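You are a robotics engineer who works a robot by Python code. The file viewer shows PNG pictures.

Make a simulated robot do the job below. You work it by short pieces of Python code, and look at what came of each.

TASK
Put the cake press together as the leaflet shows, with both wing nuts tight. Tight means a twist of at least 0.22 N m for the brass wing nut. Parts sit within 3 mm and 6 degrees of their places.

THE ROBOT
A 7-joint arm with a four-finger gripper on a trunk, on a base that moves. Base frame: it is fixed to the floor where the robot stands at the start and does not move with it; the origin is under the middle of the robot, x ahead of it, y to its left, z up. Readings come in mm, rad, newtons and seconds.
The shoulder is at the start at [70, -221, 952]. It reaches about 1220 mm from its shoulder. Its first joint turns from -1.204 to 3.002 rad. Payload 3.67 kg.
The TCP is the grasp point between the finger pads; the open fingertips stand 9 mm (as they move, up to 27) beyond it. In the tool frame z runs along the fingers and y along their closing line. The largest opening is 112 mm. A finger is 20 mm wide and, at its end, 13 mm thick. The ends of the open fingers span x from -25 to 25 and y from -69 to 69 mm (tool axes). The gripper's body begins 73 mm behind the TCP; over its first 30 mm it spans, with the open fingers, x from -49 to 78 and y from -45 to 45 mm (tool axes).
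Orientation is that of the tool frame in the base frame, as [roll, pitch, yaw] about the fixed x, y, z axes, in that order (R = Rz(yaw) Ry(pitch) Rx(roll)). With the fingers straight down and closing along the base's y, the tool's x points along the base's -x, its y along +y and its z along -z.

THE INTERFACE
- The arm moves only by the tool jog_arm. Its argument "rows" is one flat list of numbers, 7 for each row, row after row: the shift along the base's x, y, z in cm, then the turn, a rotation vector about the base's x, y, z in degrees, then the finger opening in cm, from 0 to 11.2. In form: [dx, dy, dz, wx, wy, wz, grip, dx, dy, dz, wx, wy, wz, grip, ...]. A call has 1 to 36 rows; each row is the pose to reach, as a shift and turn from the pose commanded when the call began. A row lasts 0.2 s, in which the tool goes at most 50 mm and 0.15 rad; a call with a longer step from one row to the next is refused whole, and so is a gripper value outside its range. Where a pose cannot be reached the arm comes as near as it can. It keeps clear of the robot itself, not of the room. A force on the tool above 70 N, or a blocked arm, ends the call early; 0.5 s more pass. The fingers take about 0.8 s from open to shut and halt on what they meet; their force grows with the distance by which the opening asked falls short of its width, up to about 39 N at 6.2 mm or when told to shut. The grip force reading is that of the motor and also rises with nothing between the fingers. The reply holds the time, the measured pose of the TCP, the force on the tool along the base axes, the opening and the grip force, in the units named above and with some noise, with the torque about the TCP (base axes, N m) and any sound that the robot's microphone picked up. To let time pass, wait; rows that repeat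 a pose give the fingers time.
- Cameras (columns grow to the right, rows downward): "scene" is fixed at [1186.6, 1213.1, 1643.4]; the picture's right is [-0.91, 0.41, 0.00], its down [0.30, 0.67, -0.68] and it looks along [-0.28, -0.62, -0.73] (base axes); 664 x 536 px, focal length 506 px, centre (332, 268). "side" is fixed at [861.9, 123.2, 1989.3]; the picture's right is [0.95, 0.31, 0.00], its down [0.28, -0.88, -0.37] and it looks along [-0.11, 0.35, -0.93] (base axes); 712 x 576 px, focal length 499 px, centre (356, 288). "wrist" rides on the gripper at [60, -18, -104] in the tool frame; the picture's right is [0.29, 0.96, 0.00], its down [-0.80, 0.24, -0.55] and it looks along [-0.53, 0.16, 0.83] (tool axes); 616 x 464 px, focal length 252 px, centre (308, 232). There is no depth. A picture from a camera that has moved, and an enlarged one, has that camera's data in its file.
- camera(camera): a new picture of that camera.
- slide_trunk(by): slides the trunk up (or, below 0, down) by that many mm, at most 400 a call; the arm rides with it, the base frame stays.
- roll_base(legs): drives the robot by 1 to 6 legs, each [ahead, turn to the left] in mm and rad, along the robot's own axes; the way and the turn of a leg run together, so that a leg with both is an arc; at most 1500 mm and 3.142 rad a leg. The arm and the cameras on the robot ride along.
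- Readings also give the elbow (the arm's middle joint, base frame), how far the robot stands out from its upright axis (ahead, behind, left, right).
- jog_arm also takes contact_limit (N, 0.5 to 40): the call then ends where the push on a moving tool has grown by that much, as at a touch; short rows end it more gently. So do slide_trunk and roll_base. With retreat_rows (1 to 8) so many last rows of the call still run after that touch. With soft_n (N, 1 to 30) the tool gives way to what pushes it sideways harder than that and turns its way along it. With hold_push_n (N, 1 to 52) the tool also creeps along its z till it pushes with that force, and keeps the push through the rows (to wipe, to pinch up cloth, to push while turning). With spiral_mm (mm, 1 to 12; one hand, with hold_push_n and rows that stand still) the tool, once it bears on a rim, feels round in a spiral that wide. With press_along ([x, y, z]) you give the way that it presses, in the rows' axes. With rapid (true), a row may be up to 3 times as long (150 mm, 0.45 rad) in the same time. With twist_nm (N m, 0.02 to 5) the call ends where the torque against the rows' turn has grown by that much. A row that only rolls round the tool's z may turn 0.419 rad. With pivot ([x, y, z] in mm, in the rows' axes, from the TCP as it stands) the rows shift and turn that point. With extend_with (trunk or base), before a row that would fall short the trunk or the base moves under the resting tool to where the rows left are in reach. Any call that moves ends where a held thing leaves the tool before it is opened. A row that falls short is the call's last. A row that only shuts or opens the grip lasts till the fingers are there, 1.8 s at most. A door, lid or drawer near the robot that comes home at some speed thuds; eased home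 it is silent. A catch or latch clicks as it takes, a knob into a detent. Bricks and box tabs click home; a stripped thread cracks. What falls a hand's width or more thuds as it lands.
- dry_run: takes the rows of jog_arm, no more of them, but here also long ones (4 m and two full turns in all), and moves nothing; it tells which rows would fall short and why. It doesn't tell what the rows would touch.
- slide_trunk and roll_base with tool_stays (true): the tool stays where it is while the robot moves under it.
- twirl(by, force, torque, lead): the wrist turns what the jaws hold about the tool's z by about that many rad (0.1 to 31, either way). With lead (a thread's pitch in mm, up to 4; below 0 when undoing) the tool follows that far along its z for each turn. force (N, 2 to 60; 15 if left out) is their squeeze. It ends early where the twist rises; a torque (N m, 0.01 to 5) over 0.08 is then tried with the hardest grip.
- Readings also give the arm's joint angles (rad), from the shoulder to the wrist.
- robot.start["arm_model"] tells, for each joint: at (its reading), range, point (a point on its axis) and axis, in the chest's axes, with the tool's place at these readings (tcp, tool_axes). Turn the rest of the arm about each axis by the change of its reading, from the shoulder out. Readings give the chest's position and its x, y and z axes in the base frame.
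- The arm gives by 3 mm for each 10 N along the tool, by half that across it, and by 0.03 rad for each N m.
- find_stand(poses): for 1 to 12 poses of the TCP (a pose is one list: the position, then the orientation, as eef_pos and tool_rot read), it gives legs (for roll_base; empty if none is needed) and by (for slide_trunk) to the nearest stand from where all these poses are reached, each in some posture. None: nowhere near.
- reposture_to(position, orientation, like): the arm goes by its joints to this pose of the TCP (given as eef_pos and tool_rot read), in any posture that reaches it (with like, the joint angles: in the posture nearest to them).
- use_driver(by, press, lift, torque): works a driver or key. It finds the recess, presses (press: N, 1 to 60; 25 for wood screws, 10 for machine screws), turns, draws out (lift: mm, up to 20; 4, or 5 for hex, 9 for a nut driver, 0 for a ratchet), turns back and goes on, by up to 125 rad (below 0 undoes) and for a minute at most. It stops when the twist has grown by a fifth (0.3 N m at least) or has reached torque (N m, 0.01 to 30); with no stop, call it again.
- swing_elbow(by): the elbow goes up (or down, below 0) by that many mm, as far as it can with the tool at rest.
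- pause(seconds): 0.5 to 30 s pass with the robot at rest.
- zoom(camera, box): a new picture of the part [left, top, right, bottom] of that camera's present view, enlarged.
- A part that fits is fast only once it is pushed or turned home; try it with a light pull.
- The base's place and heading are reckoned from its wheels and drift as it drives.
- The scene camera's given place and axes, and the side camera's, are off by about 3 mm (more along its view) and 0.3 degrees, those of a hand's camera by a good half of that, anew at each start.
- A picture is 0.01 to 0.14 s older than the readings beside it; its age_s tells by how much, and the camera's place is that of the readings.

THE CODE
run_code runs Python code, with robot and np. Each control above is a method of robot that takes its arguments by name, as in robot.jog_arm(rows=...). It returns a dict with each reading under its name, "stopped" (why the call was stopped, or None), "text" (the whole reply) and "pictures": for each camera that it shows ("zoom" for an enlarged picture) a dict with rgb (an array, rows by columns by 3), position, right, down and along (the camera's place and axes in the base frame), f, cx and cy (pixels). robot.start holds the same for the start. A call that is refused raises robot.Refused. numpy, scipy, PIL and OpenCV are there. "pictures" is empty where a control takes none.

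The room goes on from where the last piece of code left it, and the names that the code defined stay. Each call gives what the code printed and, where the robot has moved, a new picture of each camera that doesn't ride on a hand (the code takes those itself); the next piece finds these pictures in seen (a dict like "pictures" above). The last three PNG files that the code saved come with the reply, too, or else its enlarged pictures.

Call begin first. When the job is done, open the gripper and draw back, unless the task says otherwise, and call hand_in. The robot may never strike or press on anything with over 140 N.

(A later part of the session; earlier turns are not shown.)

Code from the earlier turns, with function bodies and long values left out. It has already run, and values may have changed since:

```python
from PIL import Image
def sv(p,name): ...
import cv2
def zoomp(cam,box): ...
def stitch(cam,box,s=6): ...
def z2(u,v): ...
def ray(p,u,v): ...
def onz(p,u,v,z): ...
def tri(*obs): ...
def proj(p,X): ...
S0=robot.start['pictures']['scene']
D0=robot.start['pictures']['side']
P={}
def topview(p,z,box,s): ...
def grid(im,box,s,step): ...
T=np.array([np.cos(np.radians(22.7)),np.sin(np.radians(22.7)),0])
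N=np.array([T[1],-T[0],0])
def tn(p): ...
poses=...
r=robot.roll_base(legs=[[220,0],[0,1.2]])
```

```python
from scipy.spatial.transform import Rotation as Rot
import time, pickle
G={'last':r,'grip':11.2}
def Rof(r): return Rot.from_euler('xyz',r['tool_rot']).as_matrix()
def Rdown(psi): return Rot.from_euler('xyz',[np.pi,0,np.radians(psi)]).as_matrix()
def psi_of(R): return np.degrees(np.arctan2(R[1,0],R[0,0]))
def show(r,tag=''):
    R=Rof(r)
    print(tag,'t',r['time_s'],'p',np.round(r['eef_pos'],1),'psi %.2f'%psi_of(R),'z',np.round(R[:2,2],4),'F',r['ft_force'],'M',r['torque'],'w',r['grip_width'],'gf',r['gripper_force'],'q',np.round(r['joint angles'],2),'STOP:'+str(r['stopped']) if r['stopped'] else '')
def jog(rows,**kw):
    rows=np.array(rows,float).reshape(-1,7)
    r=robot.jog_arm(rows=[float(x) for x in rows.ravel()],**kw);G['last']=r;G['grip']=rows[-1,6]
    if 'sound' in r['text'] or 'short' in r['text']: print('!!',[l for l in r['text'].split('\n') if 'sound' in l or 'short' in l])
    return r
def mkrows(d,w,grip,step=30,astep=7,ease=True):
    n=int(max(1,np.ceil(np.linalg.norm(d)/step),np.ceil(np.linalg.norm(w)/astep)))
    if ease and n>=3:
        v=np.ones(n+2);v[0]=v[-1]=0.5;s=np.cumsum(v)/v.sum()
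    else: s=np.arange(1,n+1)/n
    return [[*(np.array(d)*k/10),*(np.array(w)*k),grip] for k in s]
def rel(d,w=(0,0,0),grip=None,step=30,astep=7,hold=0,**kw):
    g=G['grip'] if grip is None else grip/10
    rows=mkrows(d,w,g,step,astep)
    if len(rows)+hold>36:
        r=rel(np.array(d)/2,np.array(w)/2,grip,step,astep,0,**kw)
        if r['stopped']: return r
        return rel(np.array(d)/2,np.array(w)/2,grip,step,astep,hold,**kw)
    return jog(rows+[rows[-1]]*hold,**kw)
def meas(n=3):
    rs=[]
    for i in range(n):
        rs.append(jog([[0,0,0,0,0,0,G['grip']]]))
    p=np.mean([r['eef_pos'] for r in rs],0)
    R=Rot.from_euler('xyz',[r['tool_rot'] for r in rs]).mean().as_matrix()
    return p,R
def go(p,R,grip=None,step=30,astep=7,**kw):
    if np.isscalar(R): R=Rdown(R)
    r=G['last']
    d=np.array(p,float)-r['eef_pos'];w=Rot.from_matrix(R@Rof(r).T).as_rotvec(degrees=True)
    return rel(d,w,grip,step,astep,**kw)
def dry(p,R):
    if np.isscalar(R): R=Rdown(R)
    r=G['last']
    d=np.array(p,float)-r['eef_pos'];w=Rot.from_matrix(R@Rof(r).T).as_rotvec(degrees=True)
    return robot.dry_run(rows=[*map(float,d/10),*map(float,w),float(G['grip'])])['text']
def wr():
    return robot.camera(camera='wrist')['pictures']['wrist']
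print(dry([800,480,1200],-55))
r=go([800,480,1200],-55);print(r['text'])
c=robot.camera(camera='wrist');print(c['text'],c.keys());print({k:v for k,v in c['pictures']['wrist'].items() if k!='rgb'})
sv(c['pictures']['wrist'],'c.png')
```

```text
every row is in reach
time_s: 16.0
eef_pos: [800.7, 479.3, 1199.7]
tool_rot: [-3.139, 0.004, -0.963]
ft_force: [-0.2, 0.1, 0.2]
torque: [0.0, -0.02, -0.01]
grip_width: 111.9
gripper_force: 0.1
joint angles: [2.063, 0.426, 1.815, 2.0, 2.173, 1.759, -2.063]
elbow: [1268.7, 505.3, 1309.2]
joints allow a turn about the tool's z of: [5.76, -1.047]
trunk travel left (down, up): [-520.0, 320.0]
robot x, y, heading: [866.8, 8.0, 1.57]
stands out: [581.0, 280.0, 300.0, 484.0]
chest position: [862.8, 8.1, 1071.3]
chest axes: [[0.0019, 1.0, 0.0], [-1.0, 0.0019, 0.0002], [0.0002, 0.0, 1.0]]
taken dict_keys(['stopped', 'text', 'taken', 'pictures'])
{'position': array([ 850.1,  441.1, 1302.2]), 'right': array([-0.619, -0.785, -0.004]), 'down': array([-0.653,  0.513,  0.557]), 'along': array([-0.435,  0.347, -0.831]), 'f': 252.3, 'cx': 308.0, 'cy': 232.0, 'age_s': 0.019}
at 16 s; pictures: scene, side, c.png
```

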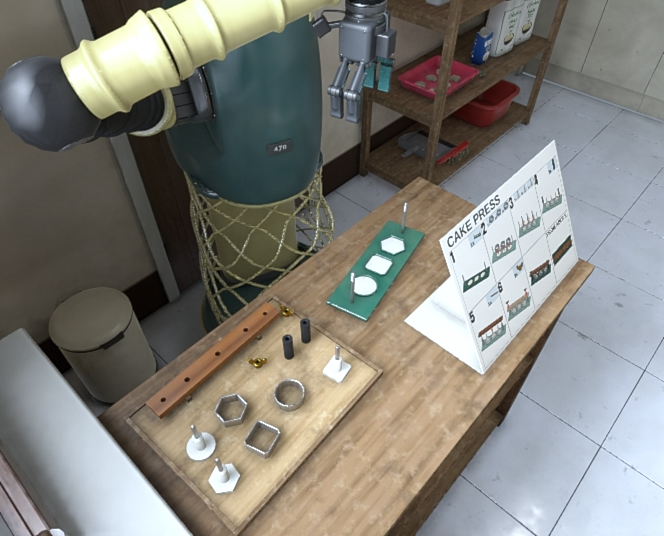

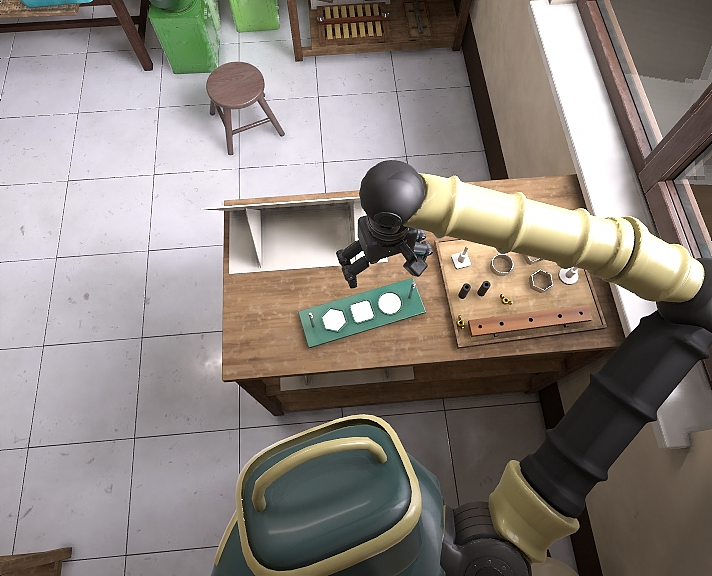

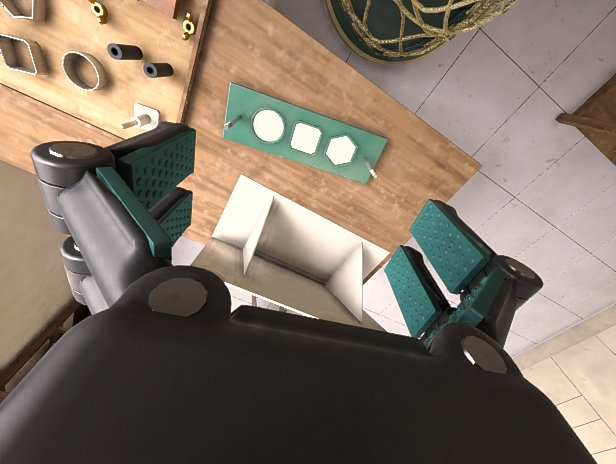

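```python
r=go([775,490,980],-55);show(r)
for i in range(6):
    r=jog([[0]*6+[11.2]]);print(r['eef_pos'],r['tool_rot'],r['ft_force'],r['joint angles'],r['pictures'].keys())
for i in range(6):
    p=wr();print(p['position'],p['right'],p['down'],p['along'])
sv(p,'c.png')
z=zoomp('wrist',[150,40,470,280]);sv(z,'a.png');print({k:v for k,v in z.items() if k!='rgb'})
```

```text
t 18.6 p [773.6 488.8 979.8] psi -55.23 z [-0.002 -0.004] F [-0.3, -1.1, -0.3] M [0.01, -0.01, -0.02] w 111.9 gf 0.0 q [ 1.86  0.39  1.59  2.17  1.87  1.52 -1.98] 
[773.5, 488.5, 979.6] [3.138, -0.001, -0.964] [0.8, -1.1, -0.4] [1.861, 0.391, 1.587, 2.171, 1.866, 1.524, -1.977] dict_keys([])
[773.4, 488.5, 979.7] [3.139, -0.002, -0.96] [-0.3, 0.7, 0.2] [1.861, 0.391, 1.587, 2.171, 1.866, 1.524, -1.977] dict_keys([])
[773.4, 488.5, 979.7] [3.14, -0.001, -0.963] [-0.9, 0.0, 0.0] [1.861, 0.391, 1.587, 2.171, 1.866, 1.524, -1.977] dict_keys([])
[773.4, 488.6, 979.7] [3.14, -0.001, -0.963] [0.0, 0.6, 0.1] [1.861, 0.391, 1.587, 2.171, 1.866, 1.524, -1.977] dict_keys([])
[773.5, 488.6, 979.7] [3.14, -0.001, -0.963] [-1.0, -0.2, 0.0] [1.861, 0.391, 1.587, 2.171, 1.866, 1.524, -1.977] dict_keys([])
[773.5, 488.5, 979.7] [3.14, -0.001, -0.963] [0.0, 0.0, 0.4] [1.861, 0.391, 1.587, 2.171, 1.866, 1.524, -1.977] dict_keys([])
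[ 822.6  451.3 1085. ] [-0.622 -0.783  0.002] [-0.651  0.519  0.553] [-0.434  0.343 -0.833]
[ 822.6  451.3 1085. ] [-0.622 -0.783  0.002] [-0.651  0.519  0.553] [-0.434  0.343 -0.833]
[ 822.6  451.3 1085. ] [-0.622 -0.783  0.002] [-0.651  0.519  0.553] [-0.434  0.343 -0.833]
[ 822.6  451.3 1085. ] [-0.622 -0.783  0.002] [-0.651  0.519  0.553] [-0.434  0.343 -0.833]
[ 822.6  451.3 1085. ] [-0.622 -0.783  0.002] [-0.651  0.519  0.553] [-0.434  0.343 -0.833]
[ 822.6  451.3 1085. ] [-0.622 -0.783  0.002] [-0.651  0.519  0.553] [-0.434  0.343 -0.833]
{'position': array([ 822.6,  451.3, 1085. ]), 'right': array([-0.622, -0.783,  0.002]), 'down': array([-0.651,  0.519,  0.553]), 'along': array([-0.434,  0.343, -0.833]), 'f': 485.6, 'cx': 304.1, 'cy': 370.6, 'age_s': 0.029}
at 20 s; pictures: scene, side, c.png, a.png
```

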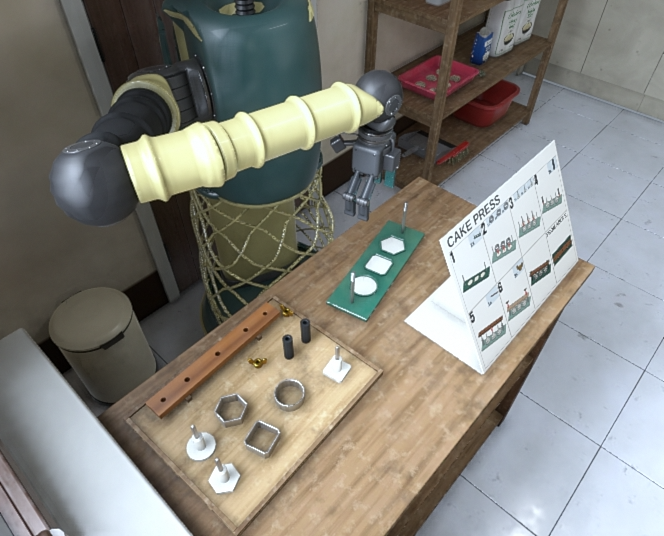

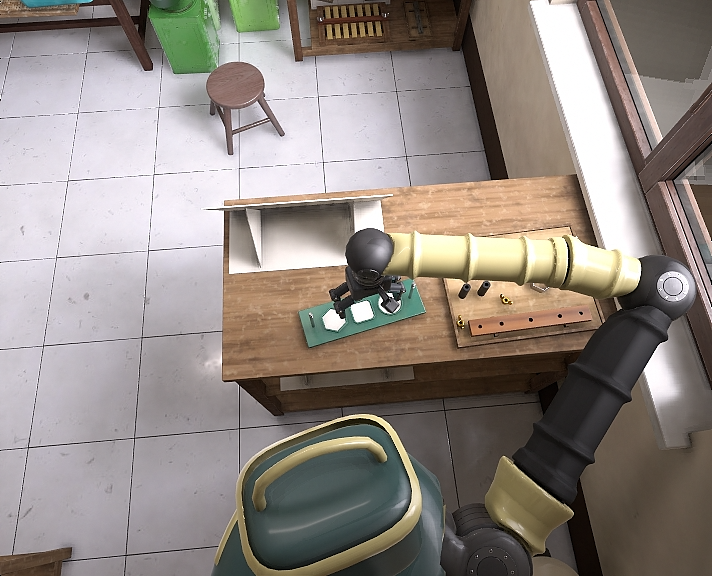

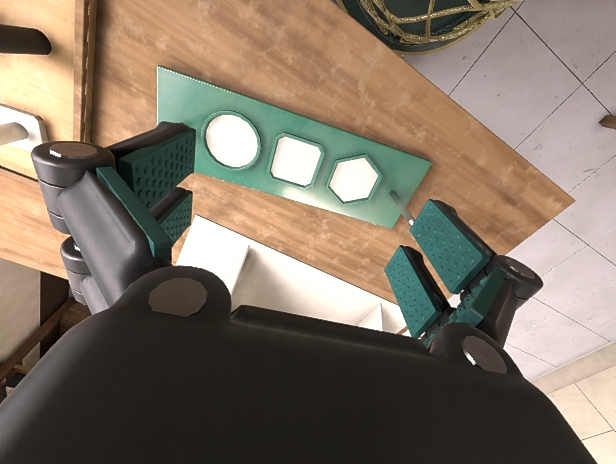

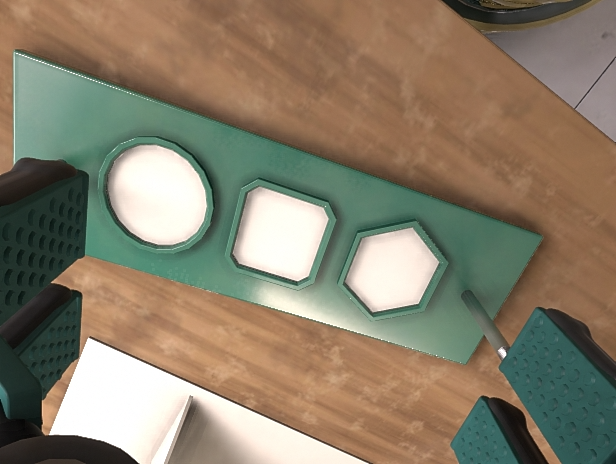

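```python
def pose_avg(n=3):
    jog([[0]*6+[G['grip']]])
    ps=[];Rs=[];cp=[];cR=[]
    for i in range(n):
        r=jog([[0]*6+[G['grip']]]);ps.append(r['eef_pos']);Rs.append(r['tool_rot'])
    return np.mean(ps,0),Rot.from_euler('xyz',Rs).mean().as_matrix()
def snap(boxes=(),n=3,full=True):
    p,R=pose_avg(n)
    out=[]
    if full: out.append(wr())
    for b in boxes: out.append(zoomp('wrist',[float(x) for x in b]))
    for q in out: q['tp']=p;q['tR']=R
    return out
CAL=[]
for pos,psi in [([765,500,950],-55),([755,505,950],-115),([750,510,950],-175),([755,505,960],-235),([755,505,950],-295),([740,500,1030],-145)]:
    r=go(pos,Rdown(psi)) if abs(((psi-psi_of(Rof(G['last'])))+180)%360-180)<170 else None
    show(r);print(r['elbow'])
    if r['stopped']:break
    CAL.append(snap([[154,0,462,232],[0,0,308,232],[308,0,616,232]]))
Image.fromarray(np.vstack([np.hstack([c[0]['rgb'] for c in CAL[:3]]),np.hstack([c[0]['rgb'] for c in CAL[3:6]])])).save('a.png')
for c in CAL:
    q=c[0];print(q['tR'].T@(q['position']-q['tp']),q['tR'].T@q['right'],q['tR'].T@q['along'])
```

```text
t 21.3 p [764.  503.4 950.3] psi -54.66 z [-0.002 -0.004] F [-0.1, -0.3, 0.0] M [0.0, -0.02, -0.03] w 111.9 gf 0.0 q [ 1.82  0.37  1.56  2.15  1.81  1.51 -2.  ] 
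[1244.1, 562.4, 1190.9]
 t 25.1 p [757.3 502.7 950.4] psi -115.34 z [-0.001 -0.001] F [0.2, -0.4, 0.1] M [0.03, 0.0, 0.01] w 111.9 gf 0.1 q [ 1.91  0.35  1.47  2.14  1.85  1.42 -0.96] 
[1229.7, 552.2, 1235.3]
 t 29.0 p [747.2 511.2 950.8] psi -174.81 z [-0.002 -0.002] F [-0.6, 0.3, -0.2] M [0.02, -0.01, 0.01] w 111.9 gf 0.1 q [2.   0.32 1.38 2.11 1.91 1.33 0.04] 
[1216.1, 540.4, 1275.2]
 t 32.8 p [756.8 504.5 959.6] psi 124.68 z [ 0.001 -0.006] F [-0.6, -0.8, -0.3] M [0.0, 0.01, 0.01] w 111.9 gf 0.1 q [2.13 0.31 1.28 2.13 2.   1.22 1.05] 
[1215.3, 511.2, 1332.7]
 t 36.7 p [755.3 503.4 950.3] psi 64.97 z [0.002 0.003] F [0.8, 0.4, 0.3] M [0.0, 0.02, 0.0] w 111.9 gf 0.1 q [2.27 0.25 1.13 2.13 2.09 1.06 2.03] 
[1181.2, 479.5, 1392.3]
 t 43.5 p [ 738.6  501.  1029. ] psi -144.96 z [-0.003 -0.001] F [-0.1, 0.0, 0.7] M [0.01, 0.01, 0.0] w 111.9 gf 0.1 q [ 1.98  0.33  1.56  2.07  1.97  1.49 -0.46] 
[1216.4, 542.9, 1274.7]
[  59.066  -18.816 -104.358] [ 0.289  0.957 -0.001] [-0.531  0.161  0.832]
[  59.472  -17.07  -104.091] [0.289 0.957 0.001] [-0.531  0.16   0.832]
[  59.36   -18.51  -105.185] [0.287 0.958 0.002] [-0.531  0.157  0.833]
[  59.227  -18.702 -104.902] [0.288 0.958 0.002] [-0.53   0.158  0.833]
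[  59.391  -19.228 -105.193] [0.287 0.958 0.001] [-0.53   0.158  0.833]
[  59.012  -17.319 -106.169] [0.289 0.957 0.002] [-0.529  0.158  0.833]
at 45 s; pictures: scene, side, a.png
```

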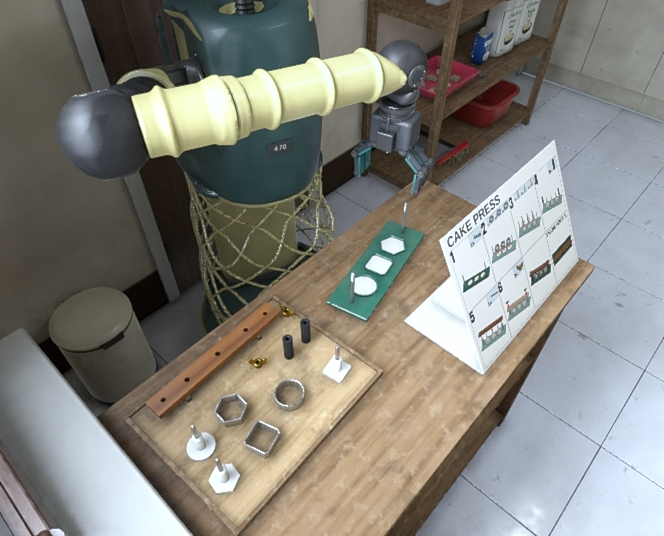

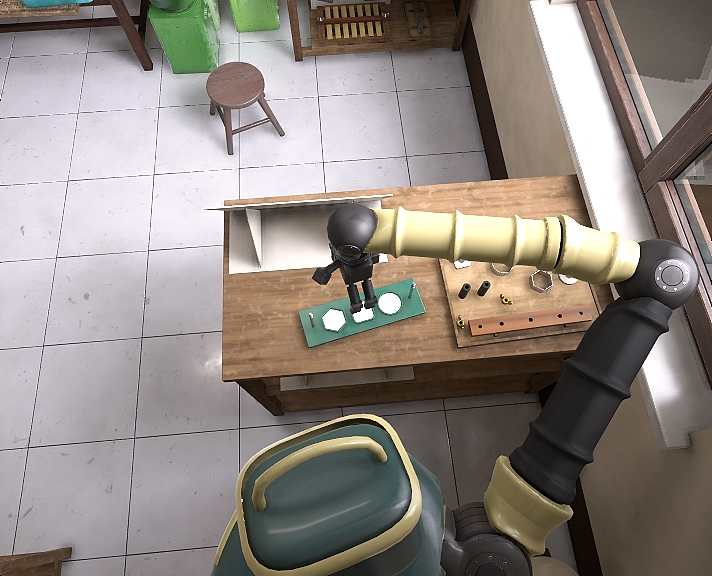

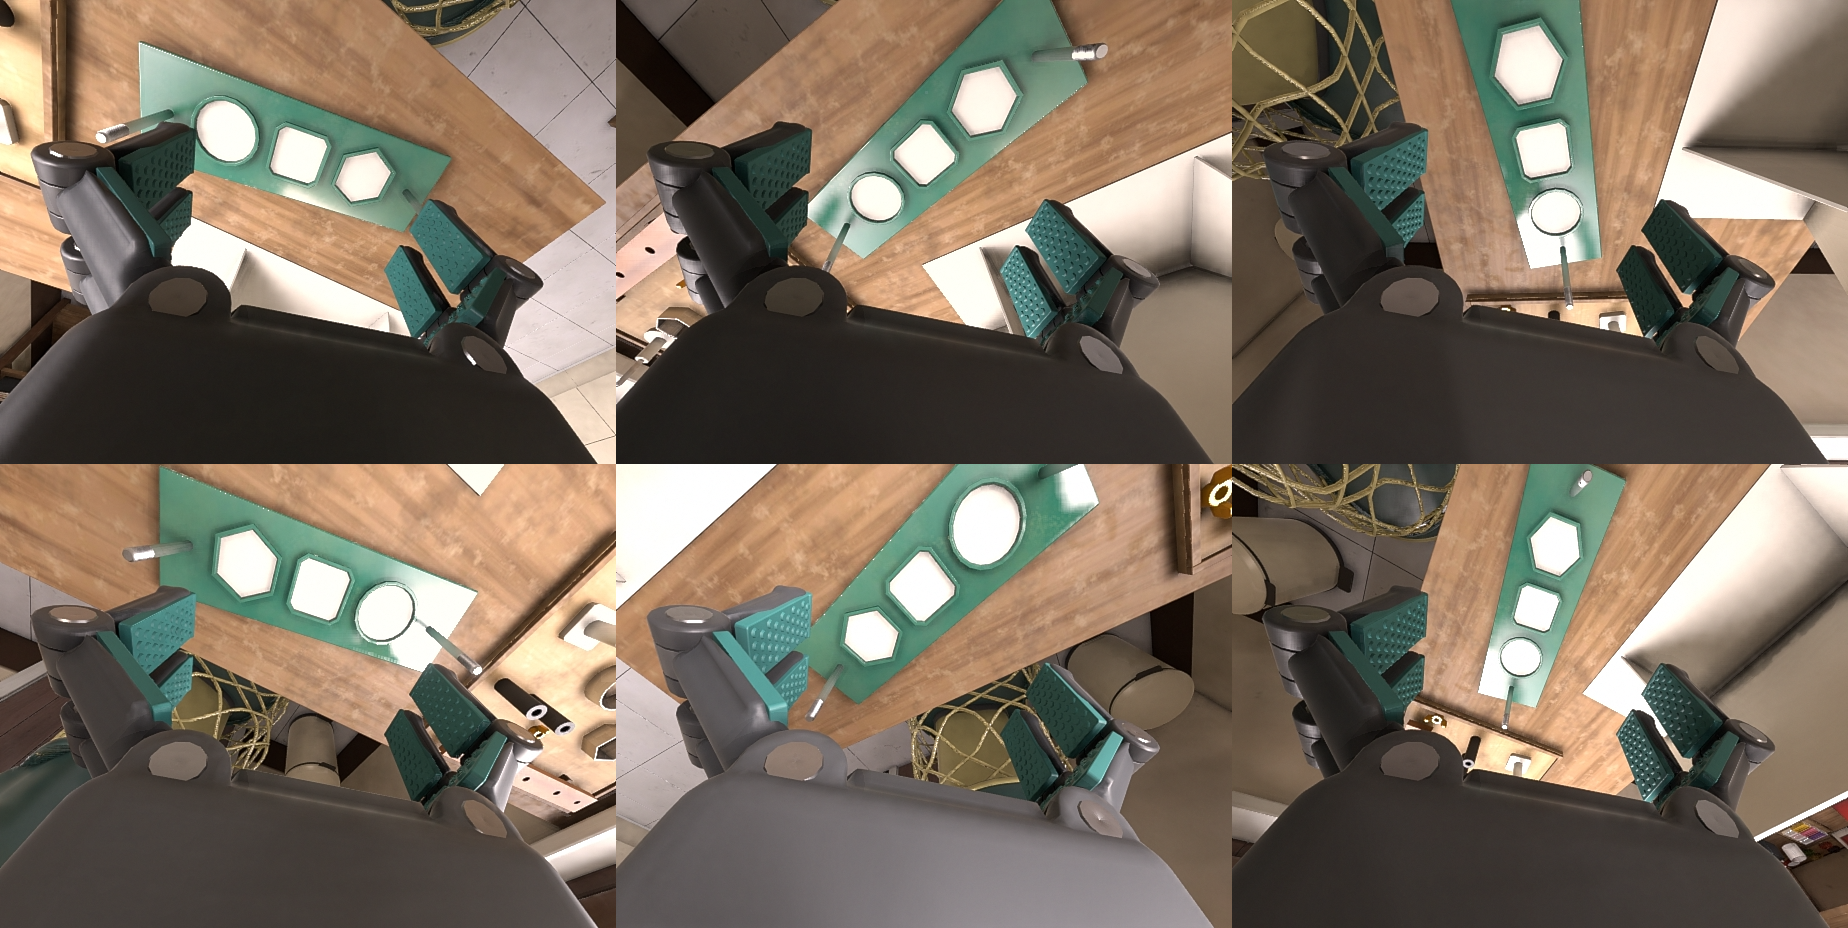

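```python
from scipy.optimize import least_squares
def camR(q):
    M=np.stack([q['right'],q['down'],q['along']],1);u,s,vt=np.linalg.svd(M);return u@vt
# finger mask in full wrist frame (open)
fm=np.zeros((464,616),np.uint8)
cv2.fillPoly(fm,[np.array([[0,464],[0,390],[70,300],[55,240],[25,140],[110,130],[165,115],[202,120],[200,230],[185,260],[240,298],[400,325],[378,265],[395,235],[425,190],[460,200],[505,245],[552,275],[530,335],[616,440],[616,464]])],255)
def ortho(qs,z,box,s,mask=True):
    x0,y0,x1,y1=box
    xs=x0+(np.arange(int((x1-x0)*s))+.5)/s;ys=y1-(np.arange(int((y1-y0)*s))+.5)/s
    X,Y=np.meshgrid(xs,ys);W=np.stack([X.ravel(),Y.ravel(),np.full(X.size,z)],-1)
    out=np.zeros(X.shape+(3,),np.uint8);ok=np.zeros(X.shape,bool)
    for q in qs:
        uv=proj(q,W).astype(np.float32);u=uv[:,0].reshape(X.shape);v=uv[:,1].reshape(X.shape)
        im=cv2.remap(q['rgb'],u-.5,v-.5,cv2.INTER_CUBIC)
        h,w=q['rgb'].shape[:2]
        m=(u>1)&(u<w-1)&(v>1)&(v<h-1)
        if mask:
            k=252.3/q['f'];m&=cv2.remap(fm,(u-q['cx'])*k+308,(v-q['cy'])*k+232,cv2.INTER_NEAREST)==0
        out[m]=im[m];ok|=m
    return out,ok
box=(580,340,960,700);s=2
O=[ortho([c[0],c[2],c[3],c[1]],778,box,s) for c in CAL]
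Image.fromarray(np.vstack([np.hstack([o[0] for o in O[:3]]),np.hstack([o[0] for o in O[3:]])])).resize((1710,1080)).save('a.png')
def hp(im):
    g=np.log(cv2.cvtColor(im,cv2.COLOR_RGB2GRAY).astype(np.float32)+5)
    return cv2.GaussianBlur(g,(0,0),1.5)-cv2.GaussianBlur(g,(0,0),8)
def woodmask(im,ok):
    f=im.astype(int);m=ok&(f[...,0]>f[...,1]+12)&(f[...,1]>f[...,2]+8)&(f[...,0]>90)
    m=cv2.morphologyEx(m.astype(np.uint8),cv2.MORPH_CLOSE,np.ones((5,5)))
    return cv2.erode(m,np.ones((25,25)))>0
H=[hp(o[0]) for o in O];WM=[woodmask(*o) for o in O]
def match(Ha,Hb,u,v,h=24,sr=14):
    t=Ha[v-h:v+h,u-h:u+h];w=Hb[v-h-sr:v+h+sr,u-h-sr:u+h+sr]
    c=cv2.matchTemplate(w,t,cv2.TM_CCOEFF_NORMED);j,i=np.unravel_index(c.argmax(),c.shape)
    if not(0<i<2*sr and 0<j<2*sr) or c.max()<0.85: return None
    A=np.array([[c[j,i+1]-2*c[j,i]+c[j,i-1],(c[j+1,i+1]-c[j+1,i-1]-c[j-1,i+1]+c[j-1,i-1])/4],[0,c[j+1,i]-2*c[j,i]+c[j-1,i]]]);A[1,0]=A[0,1]
    if np.linalg.eigvalsh(A).max()>-0.008: return None
    d=-np.linalg.solve(A,[(c[j,i+1]-c[j,i-1])/2,(c[j+1,i]-c[j-1,i])/2])
    return i-sr+d[0],j-sr+d[1]
M=[]
for a in range(6):
  for b in range(a+1,6):
    m=cv2.erode((WM[a]&WM[b]).astype(np.uint8),np.ones((41,41)));ds=[]
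    for v in range(40,m.shape[0]-40,24):
      for u in range(40,m.shape[1]-40,24):
        if m[v,u]:
            d=match(H[a],H[b],u,v)
            if d is not None:
                Xa=np.array([box[0]+u/s,box[3]-v/s,778]);Xb=Xa+[d[0]/s,-d[1]/s,0]
                if Xa@T>1085: continue
                M.append((a,b,proj(CAL[a][0],Xa)[0],proj(CAL[b][0],Xb)[0]));ds.append((Xb-Xa)[:2])
    if ds: print(a,b,len(ds),np.median(ds,0),np.std(ds,0))
```

```text
0 1 72 [ 2.556 -2.175] [0.189 0.24 ]
0 2 62 [ 2.183 -3.783] [0.229 0.377]
0 3 33 [ 0.393 -5.687] [0.283 0.246]
0 4 56 [-1.875 -5.226] [0.284 0.297]
0 5 92 [ 2.722 -2.891] [0.244 0.209]
1 2 58 [-0.21  -1.523] [0.33  0.537]
1 3 53 [-1.913 -3.635] [0.143 0.446]
1 4 48 [-4.019 -3.384] [0.414 0.428]
1 5 96 [ 0.309 -0.656] [0.424 0.38 ]
2 3 61 [-2.047 -1.216] [0.263 0.137]
2 4 101 [-4.1   -0.799] [0.186 0.229]
2 5 97 [0.584 1.085] [0.119 0.249]
3 4 61 [-1.975  0.412] [0.107 0.074]
3 5 74 [2.624 2.453] [0.142 0.071]
4 5 84 [4.677 2.032] [0.117 0.07 ]
at 45 s; pictures: a.png
```

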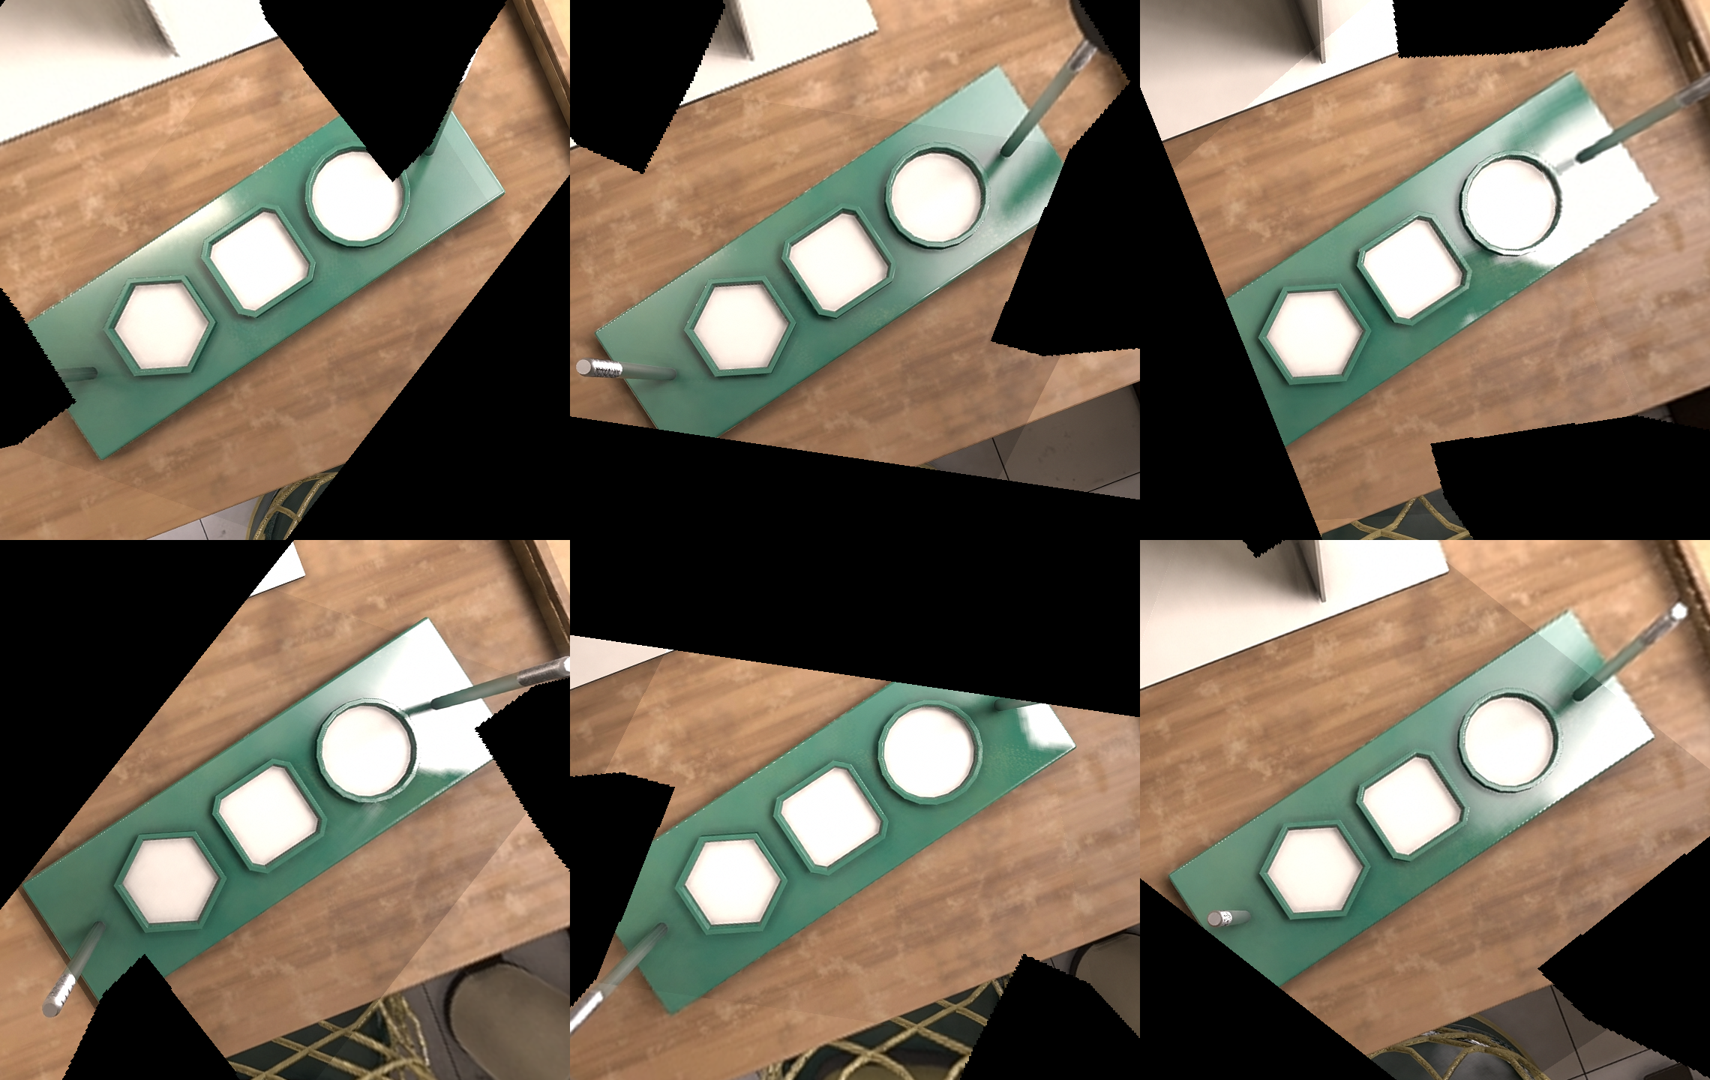

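```python
Rn=Rot.from_matrix([c[0]['tR'].T@camR(c[0]) for c in CAL]).mean().as_matrix()
pn=np.mean([c[0]['tR'].T@(c[0]['position']-c[0]['tp']) for c in CAL],0);print(pn,Rn)
def toolpose(q,src):
    if src=='cam':
        R=camR(q)@Rn.T;return q['position']-R@pn,R
    return q['tp'],q['tR']
def campose(q,x,src):
    p,R=toolpose(q,src)
    return p+R@(pn+np.array([x[0],x[1],0])),R@Rn@Rot.from_rotvec(np.array(x[2:5])*1e-3).as_matrix()
def hit(o,R,uv,z,f=252.3):
    d=np.c_[(uv-[308,232])/f,np.ones(len(uv))]@R.T
    return o+d*((z-o[2])/d[:,2])[:,None]
pairs={}
for a,b,ua,ub in M: pairs.setdefault((a,b),[]).append((ua,ub))
pairs={k:np.array(v) for k,v in pairs.items()}
def res(x,src):
    C=[campose(c[0],x,src) for c in CAL]
    return np.concatenate([(hit(*C[a],v[:,0],x[5])-hit(*C[b],v[:,1],x[5]))[:,:2].ravel() for (a,b),v in pairs.items()])
for src in ['cam','tool']:
    s_=least_squares(res,[0,0,0,0,0,778],args=(src,),loss='soft_l1',f_scale=0.3);print(src,s_.x,np.std(s_.fun))
# free per view poses
def res2(y,src):
    x=y[:6];D=y[6:].reshape(-1,6);C=[]
    for c,d in zip(CAL,D):
        o,R=campose(c[0],x,src);C.append((o+d[:3],Rot.from_rotvec(d[3:]*1e-3).as_matrix()@R))
    return np.concatenate([(hit(*C[a],v[:,0],x[5])-hit(*C[b],v[:,1],x[5]))[:,:2].ravel()/0.3 for (a,b),v in pairs.items()]+[(D/[.5,.5,.5,1,1,1]).ravel()])
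for src in ['cam','tool']:
    s2=least_squares(res2,np.r_[0,0,0,0,0,778,np.zeros(36)],args=(src,));print(src,s2.x[:6],np.std(s2.fun[:-36])*.3);print(s2.x[6:].reshape(-1,6))
for c in CAL: print(toolpose(c[0],'cam')[0],c[0]['tp'])
```

```text
[  59.255  -18.274 -104.983] [[ 0.288 -0.797 -0.53 ]
 [ 0.958  0.24   0.159]
 [ 0.001 -0.554  0.833]]
cam [  2.637  -0.368  -0.517  12.167 -17.997 775.264] 0.468665150814541
tool [  2.314  -2.651  -3.125  27.702 -40.663 777.075] 0.9948482651966932
cam [  1.851  -0.597  -0.34   11.669 -12.542 777.859] 0.08043103083320666
[[-0.142 -0.351  0.512 -0.182 -0.173 -0.572]
 [-0.208  0.376  1.093 -0.447  0.387 -0.647]
 [ 0.231 -0.221 -0.512  0.216 -0.248  1.639]
 [ 0.102 -0.183 -0.319  0.022 -0.112  0.252]
 [-0.049  0.513 -0.398 -0.149  0.687 -0.305]
 [ 0.066 -0.134 -0.377  0.152  0.019 -0.364]]
tool [  0.215  -2.213  -0.427  26.64  -35.061 782.45 ] 0.07916877379972877
[[ 0.25  -0.24   0.207 -0.788  1.017  0.095]
 [-1.252  0.526  0.461  0.886  0.313  0.017]
 [ 0.438 -0.815 -0.104 -0.494 -0.648  0.166]
 [ 0.353 -0.417 -0.317 -0.035  0.322  0.146]
 [-0.048  0.866  0.031  0.65  -0.021 -1.311]
 [ 0.258  0.081 -0.279 -0.964 -0.114  0.888]]
[763.843 503.342 949.383] [763.767 503.    949.933]
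[756.08  503.218 949.604] [757.333 502.733 950.4  ]
[747.183 510.896 950.962] [747.2   511.333 950.767]
[755.873 504.385 959.559] [756.3   504.7   959.667]
[754.543 504.324 950.253] [755.367 503.7   950.1  ]
[ 737.79   501.867 1030.207] [ 738.2    501.067 1029.1  ]
at 45 s; pictures: none, as the robot has not moved
```

```python
for pos,psi in [([870,560,990],-145),([1000,650,960],-145),([1120,700,960],-145)]:
    r=go(pos,psi)
    show(r);print(tn(np.array(r['elbow'])))
    if r['stopped']:break
    CAL.append(snap([[154,0,462,232],[0,0,308,232],[308,0,616,232]]))
    if tn(np.array(r['elbow']))[0]>1480: break
sv(CAL[-1][1],'a.png');sv(CAL[-2][1],'b.png')
```

```text
t 46.7 p [868.9 559.5 991.9] psi -144.96 z [0.005 0.   ] F [-0.1, 0.2, 0.6] M [-0.01, 0.02, 0.01] w 111.9 gf 0.0 q [ 1.93  0.59  1.48  2.14  1.89  1.52 -0.66] 
[1435.483   57.3   1231.2  ]
 t 50.1 p [1002.1  650.5  958.9] psi -144.96 z [ 0.002 -0.002] F [0.0, 0.4, -0.7] M [0.06, -0.01, 0.03] w 111.9 gf 0.1 q [ 1.88  0.81  1.43  2.04  1.8   1.55 -0.98] 
[1499.291  139.274 1181.7  ]
at 52 s; pictures: scene, side, a.png, b.png
```

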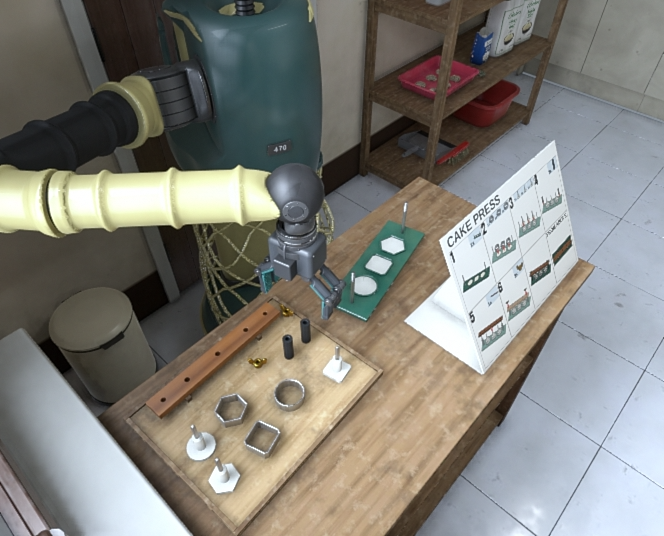

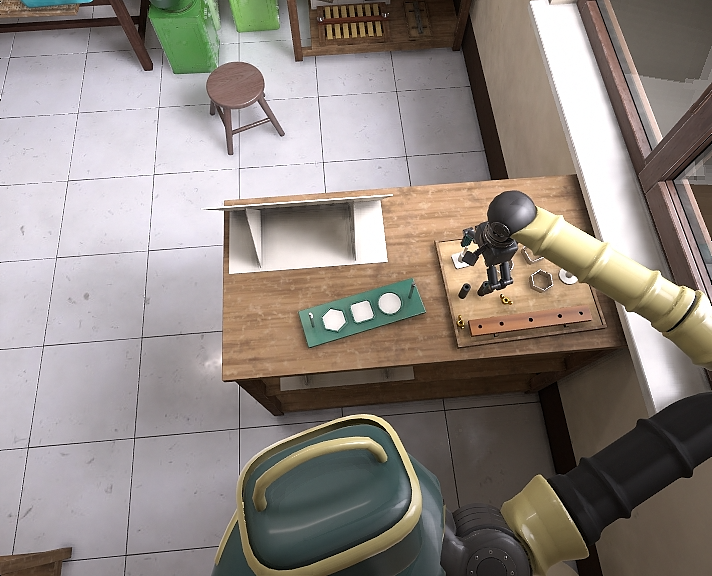

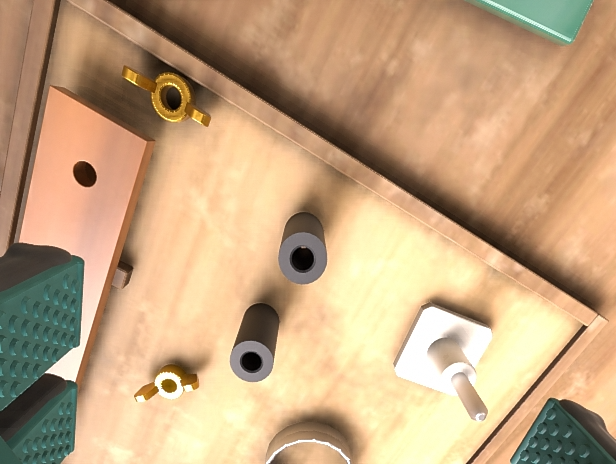

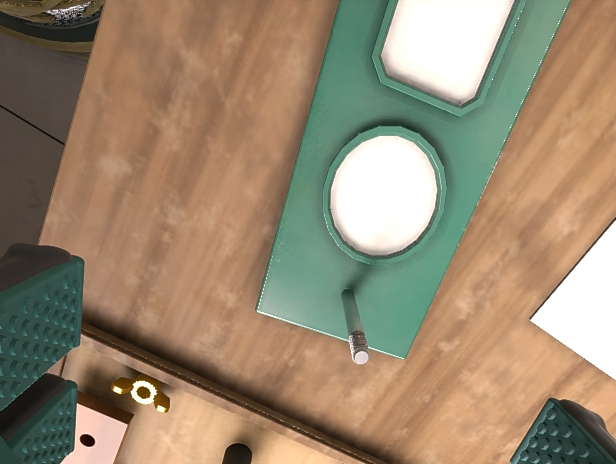

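```python
r=robot.swing_elbow(by=280);G['last']=r;print(r['text']);print(tn(np.array(r['elbow'])))
```

```text
time_s: 54.4
eef_pos: [1002.3, 650.0, 958.6]
tool_rot: [-3.139, 0.001, -2.53]
ft_force: [0.1, 0.3, 0.1]
torque: [-0.01, 0.0, -0.01]
grip_width: 111.9
gripper_force: 0.1
joint angles: [2.569, 0.394, 0.501, 2.037, 2.361, 0.885, -1.356]
elbow: [1269.1, 369.2, 1465.2]
trunk travel left (down, up): [-520.0, 320.0]
robot x, y, heading: [866.8, 8.0, 1.57]
stands out: [718.0, 280.0, 300.0, 495.0]
chest position: [865.3, 9.5, 1072.3]
chest axes: [[0.0021, 1.0, -0.0003], [-1.0, 0.0021, 0.0007], [0.0007, 0.0003, 1.0]]
[1313.27   149.152 1465.2  ]
at 54 s; pictures: scene, side
```

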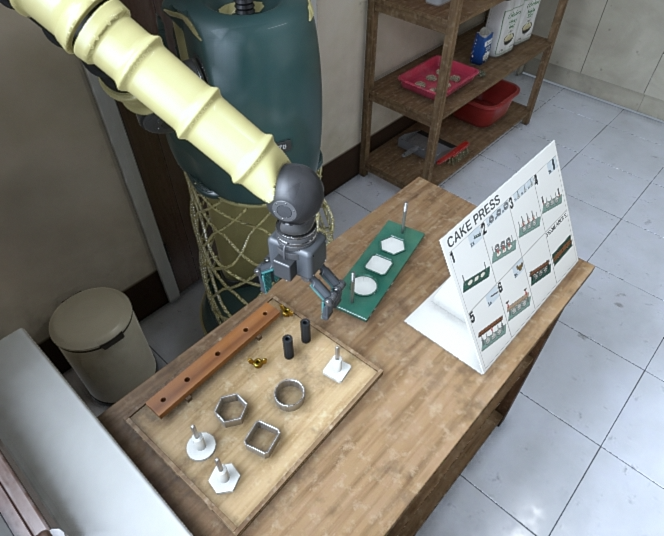

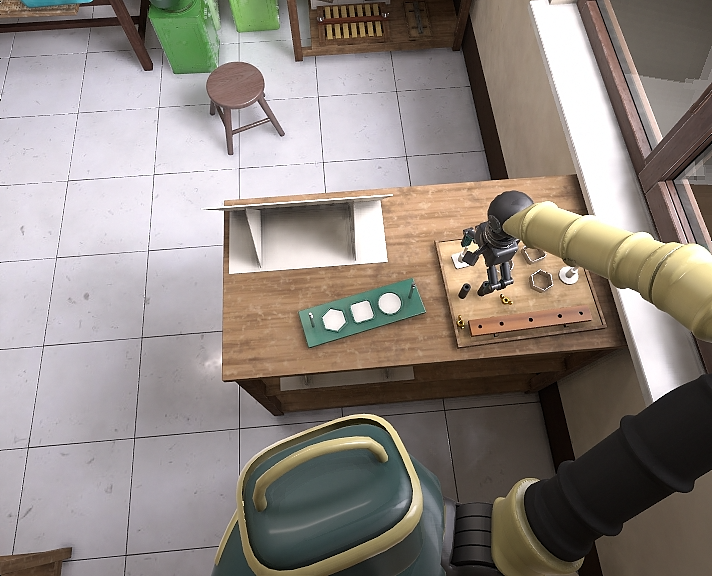

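```python
def show(r,tag=''):
    R=Rof(r)
    print(tag,'t',r['time_s'],'p',np.round(r['eef_pos'],1),'psi %.2f'%psi_of(R),'z',np.round(R[:2,2],3),'F',r['ft_force'],'M',r['torque'],'w',r['grip_width'],'gf',r['gripper_force'],'q',np.round(r['joint angles'],2),'el',np.round(tn(np.array(r['elbow']))),'STOP:'+str(r['stopped']) if r['stopped'] else '')
for pos,psi in [([1090,700,960],-145),([1170,770,960],-145),([1200,720,960],-175),([1130,770,960],-230),([1020,700,960],-230)]:
    r=go(pos,psi)
    show(r)
    if r['stopped']:break
    CAL.append(snap([[154,0,462,232],[0,0,308,232],[308,0,616,232]],n=1))
    if tn(np.array(r['elbow']))[0]>1450: break
Image.fromarray(np.vstack([np.hstack([c[1]['rgb'] for c in CAL[-4:-2]]),np.hstack([c[1]['rgb'] for c in CAL[-2:]])])).save('a.png')
```

```text
t 55.9 p [1090.1  700.   960.9] psi -144.96 z [ 0.001 -0.002] F [0.5, -0.4, 0.2] M [-0.02, 0.04, 0.01] w 111.9 gf 0.0 q [ 2.55  0.5   0.43  1.93  2.33  0.96 -1.52] el [1360.  174. 1439.] 
 t 58.6 p [1171.3  771.2  960.1] psi -144.96 z [-0.007  0.001] F [-1.0, -0.1, -0.4] M [0.03, -0.03, -0.02] w 111.9 gf 0.1 q [ 2.47  0.57  0.42  1.73  2.32  1.04 -1.68] el [1396.  171. 1400.] 
 t 61.1 p [1199.3  719.   959.7] psi -175.27 z [0.001 0.005] F [0.1, 0.2, 0.8] M [0.01, 0.02, 0.02] w 111.9 gf 0.0 q [ 2.6   0.54  0.24  1.86  2.4   0.94 -1.22] el [1373.  205. 1441.] 
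 t 64.2 p [1128.7  769.9  960.2] psi 129.89 z [-0.001 -0.007] F [0.3, -0.3, -0.4] M [0.01, 0.01, -0.01] w 111.9 gf 0.0 q [ 2.5   0.42  0.34  1.74  2.48  0.96 -0.24] el [1342.  133. 1436.] 
 t 66.7 p [1019.7  698.6  960.4] psi 129.95 z [-0.003  0.004] F [-0.1, 0.4, 0.0] M [-0.01, 0.03, 0.04] w 111.9 gf 0.0 q [ 2.55  0.34  0.43  1.92  2.46  0.88 -0.01] el [1294.  129. 1467.]
at 67 s; pictures: scene, side, a.png
```

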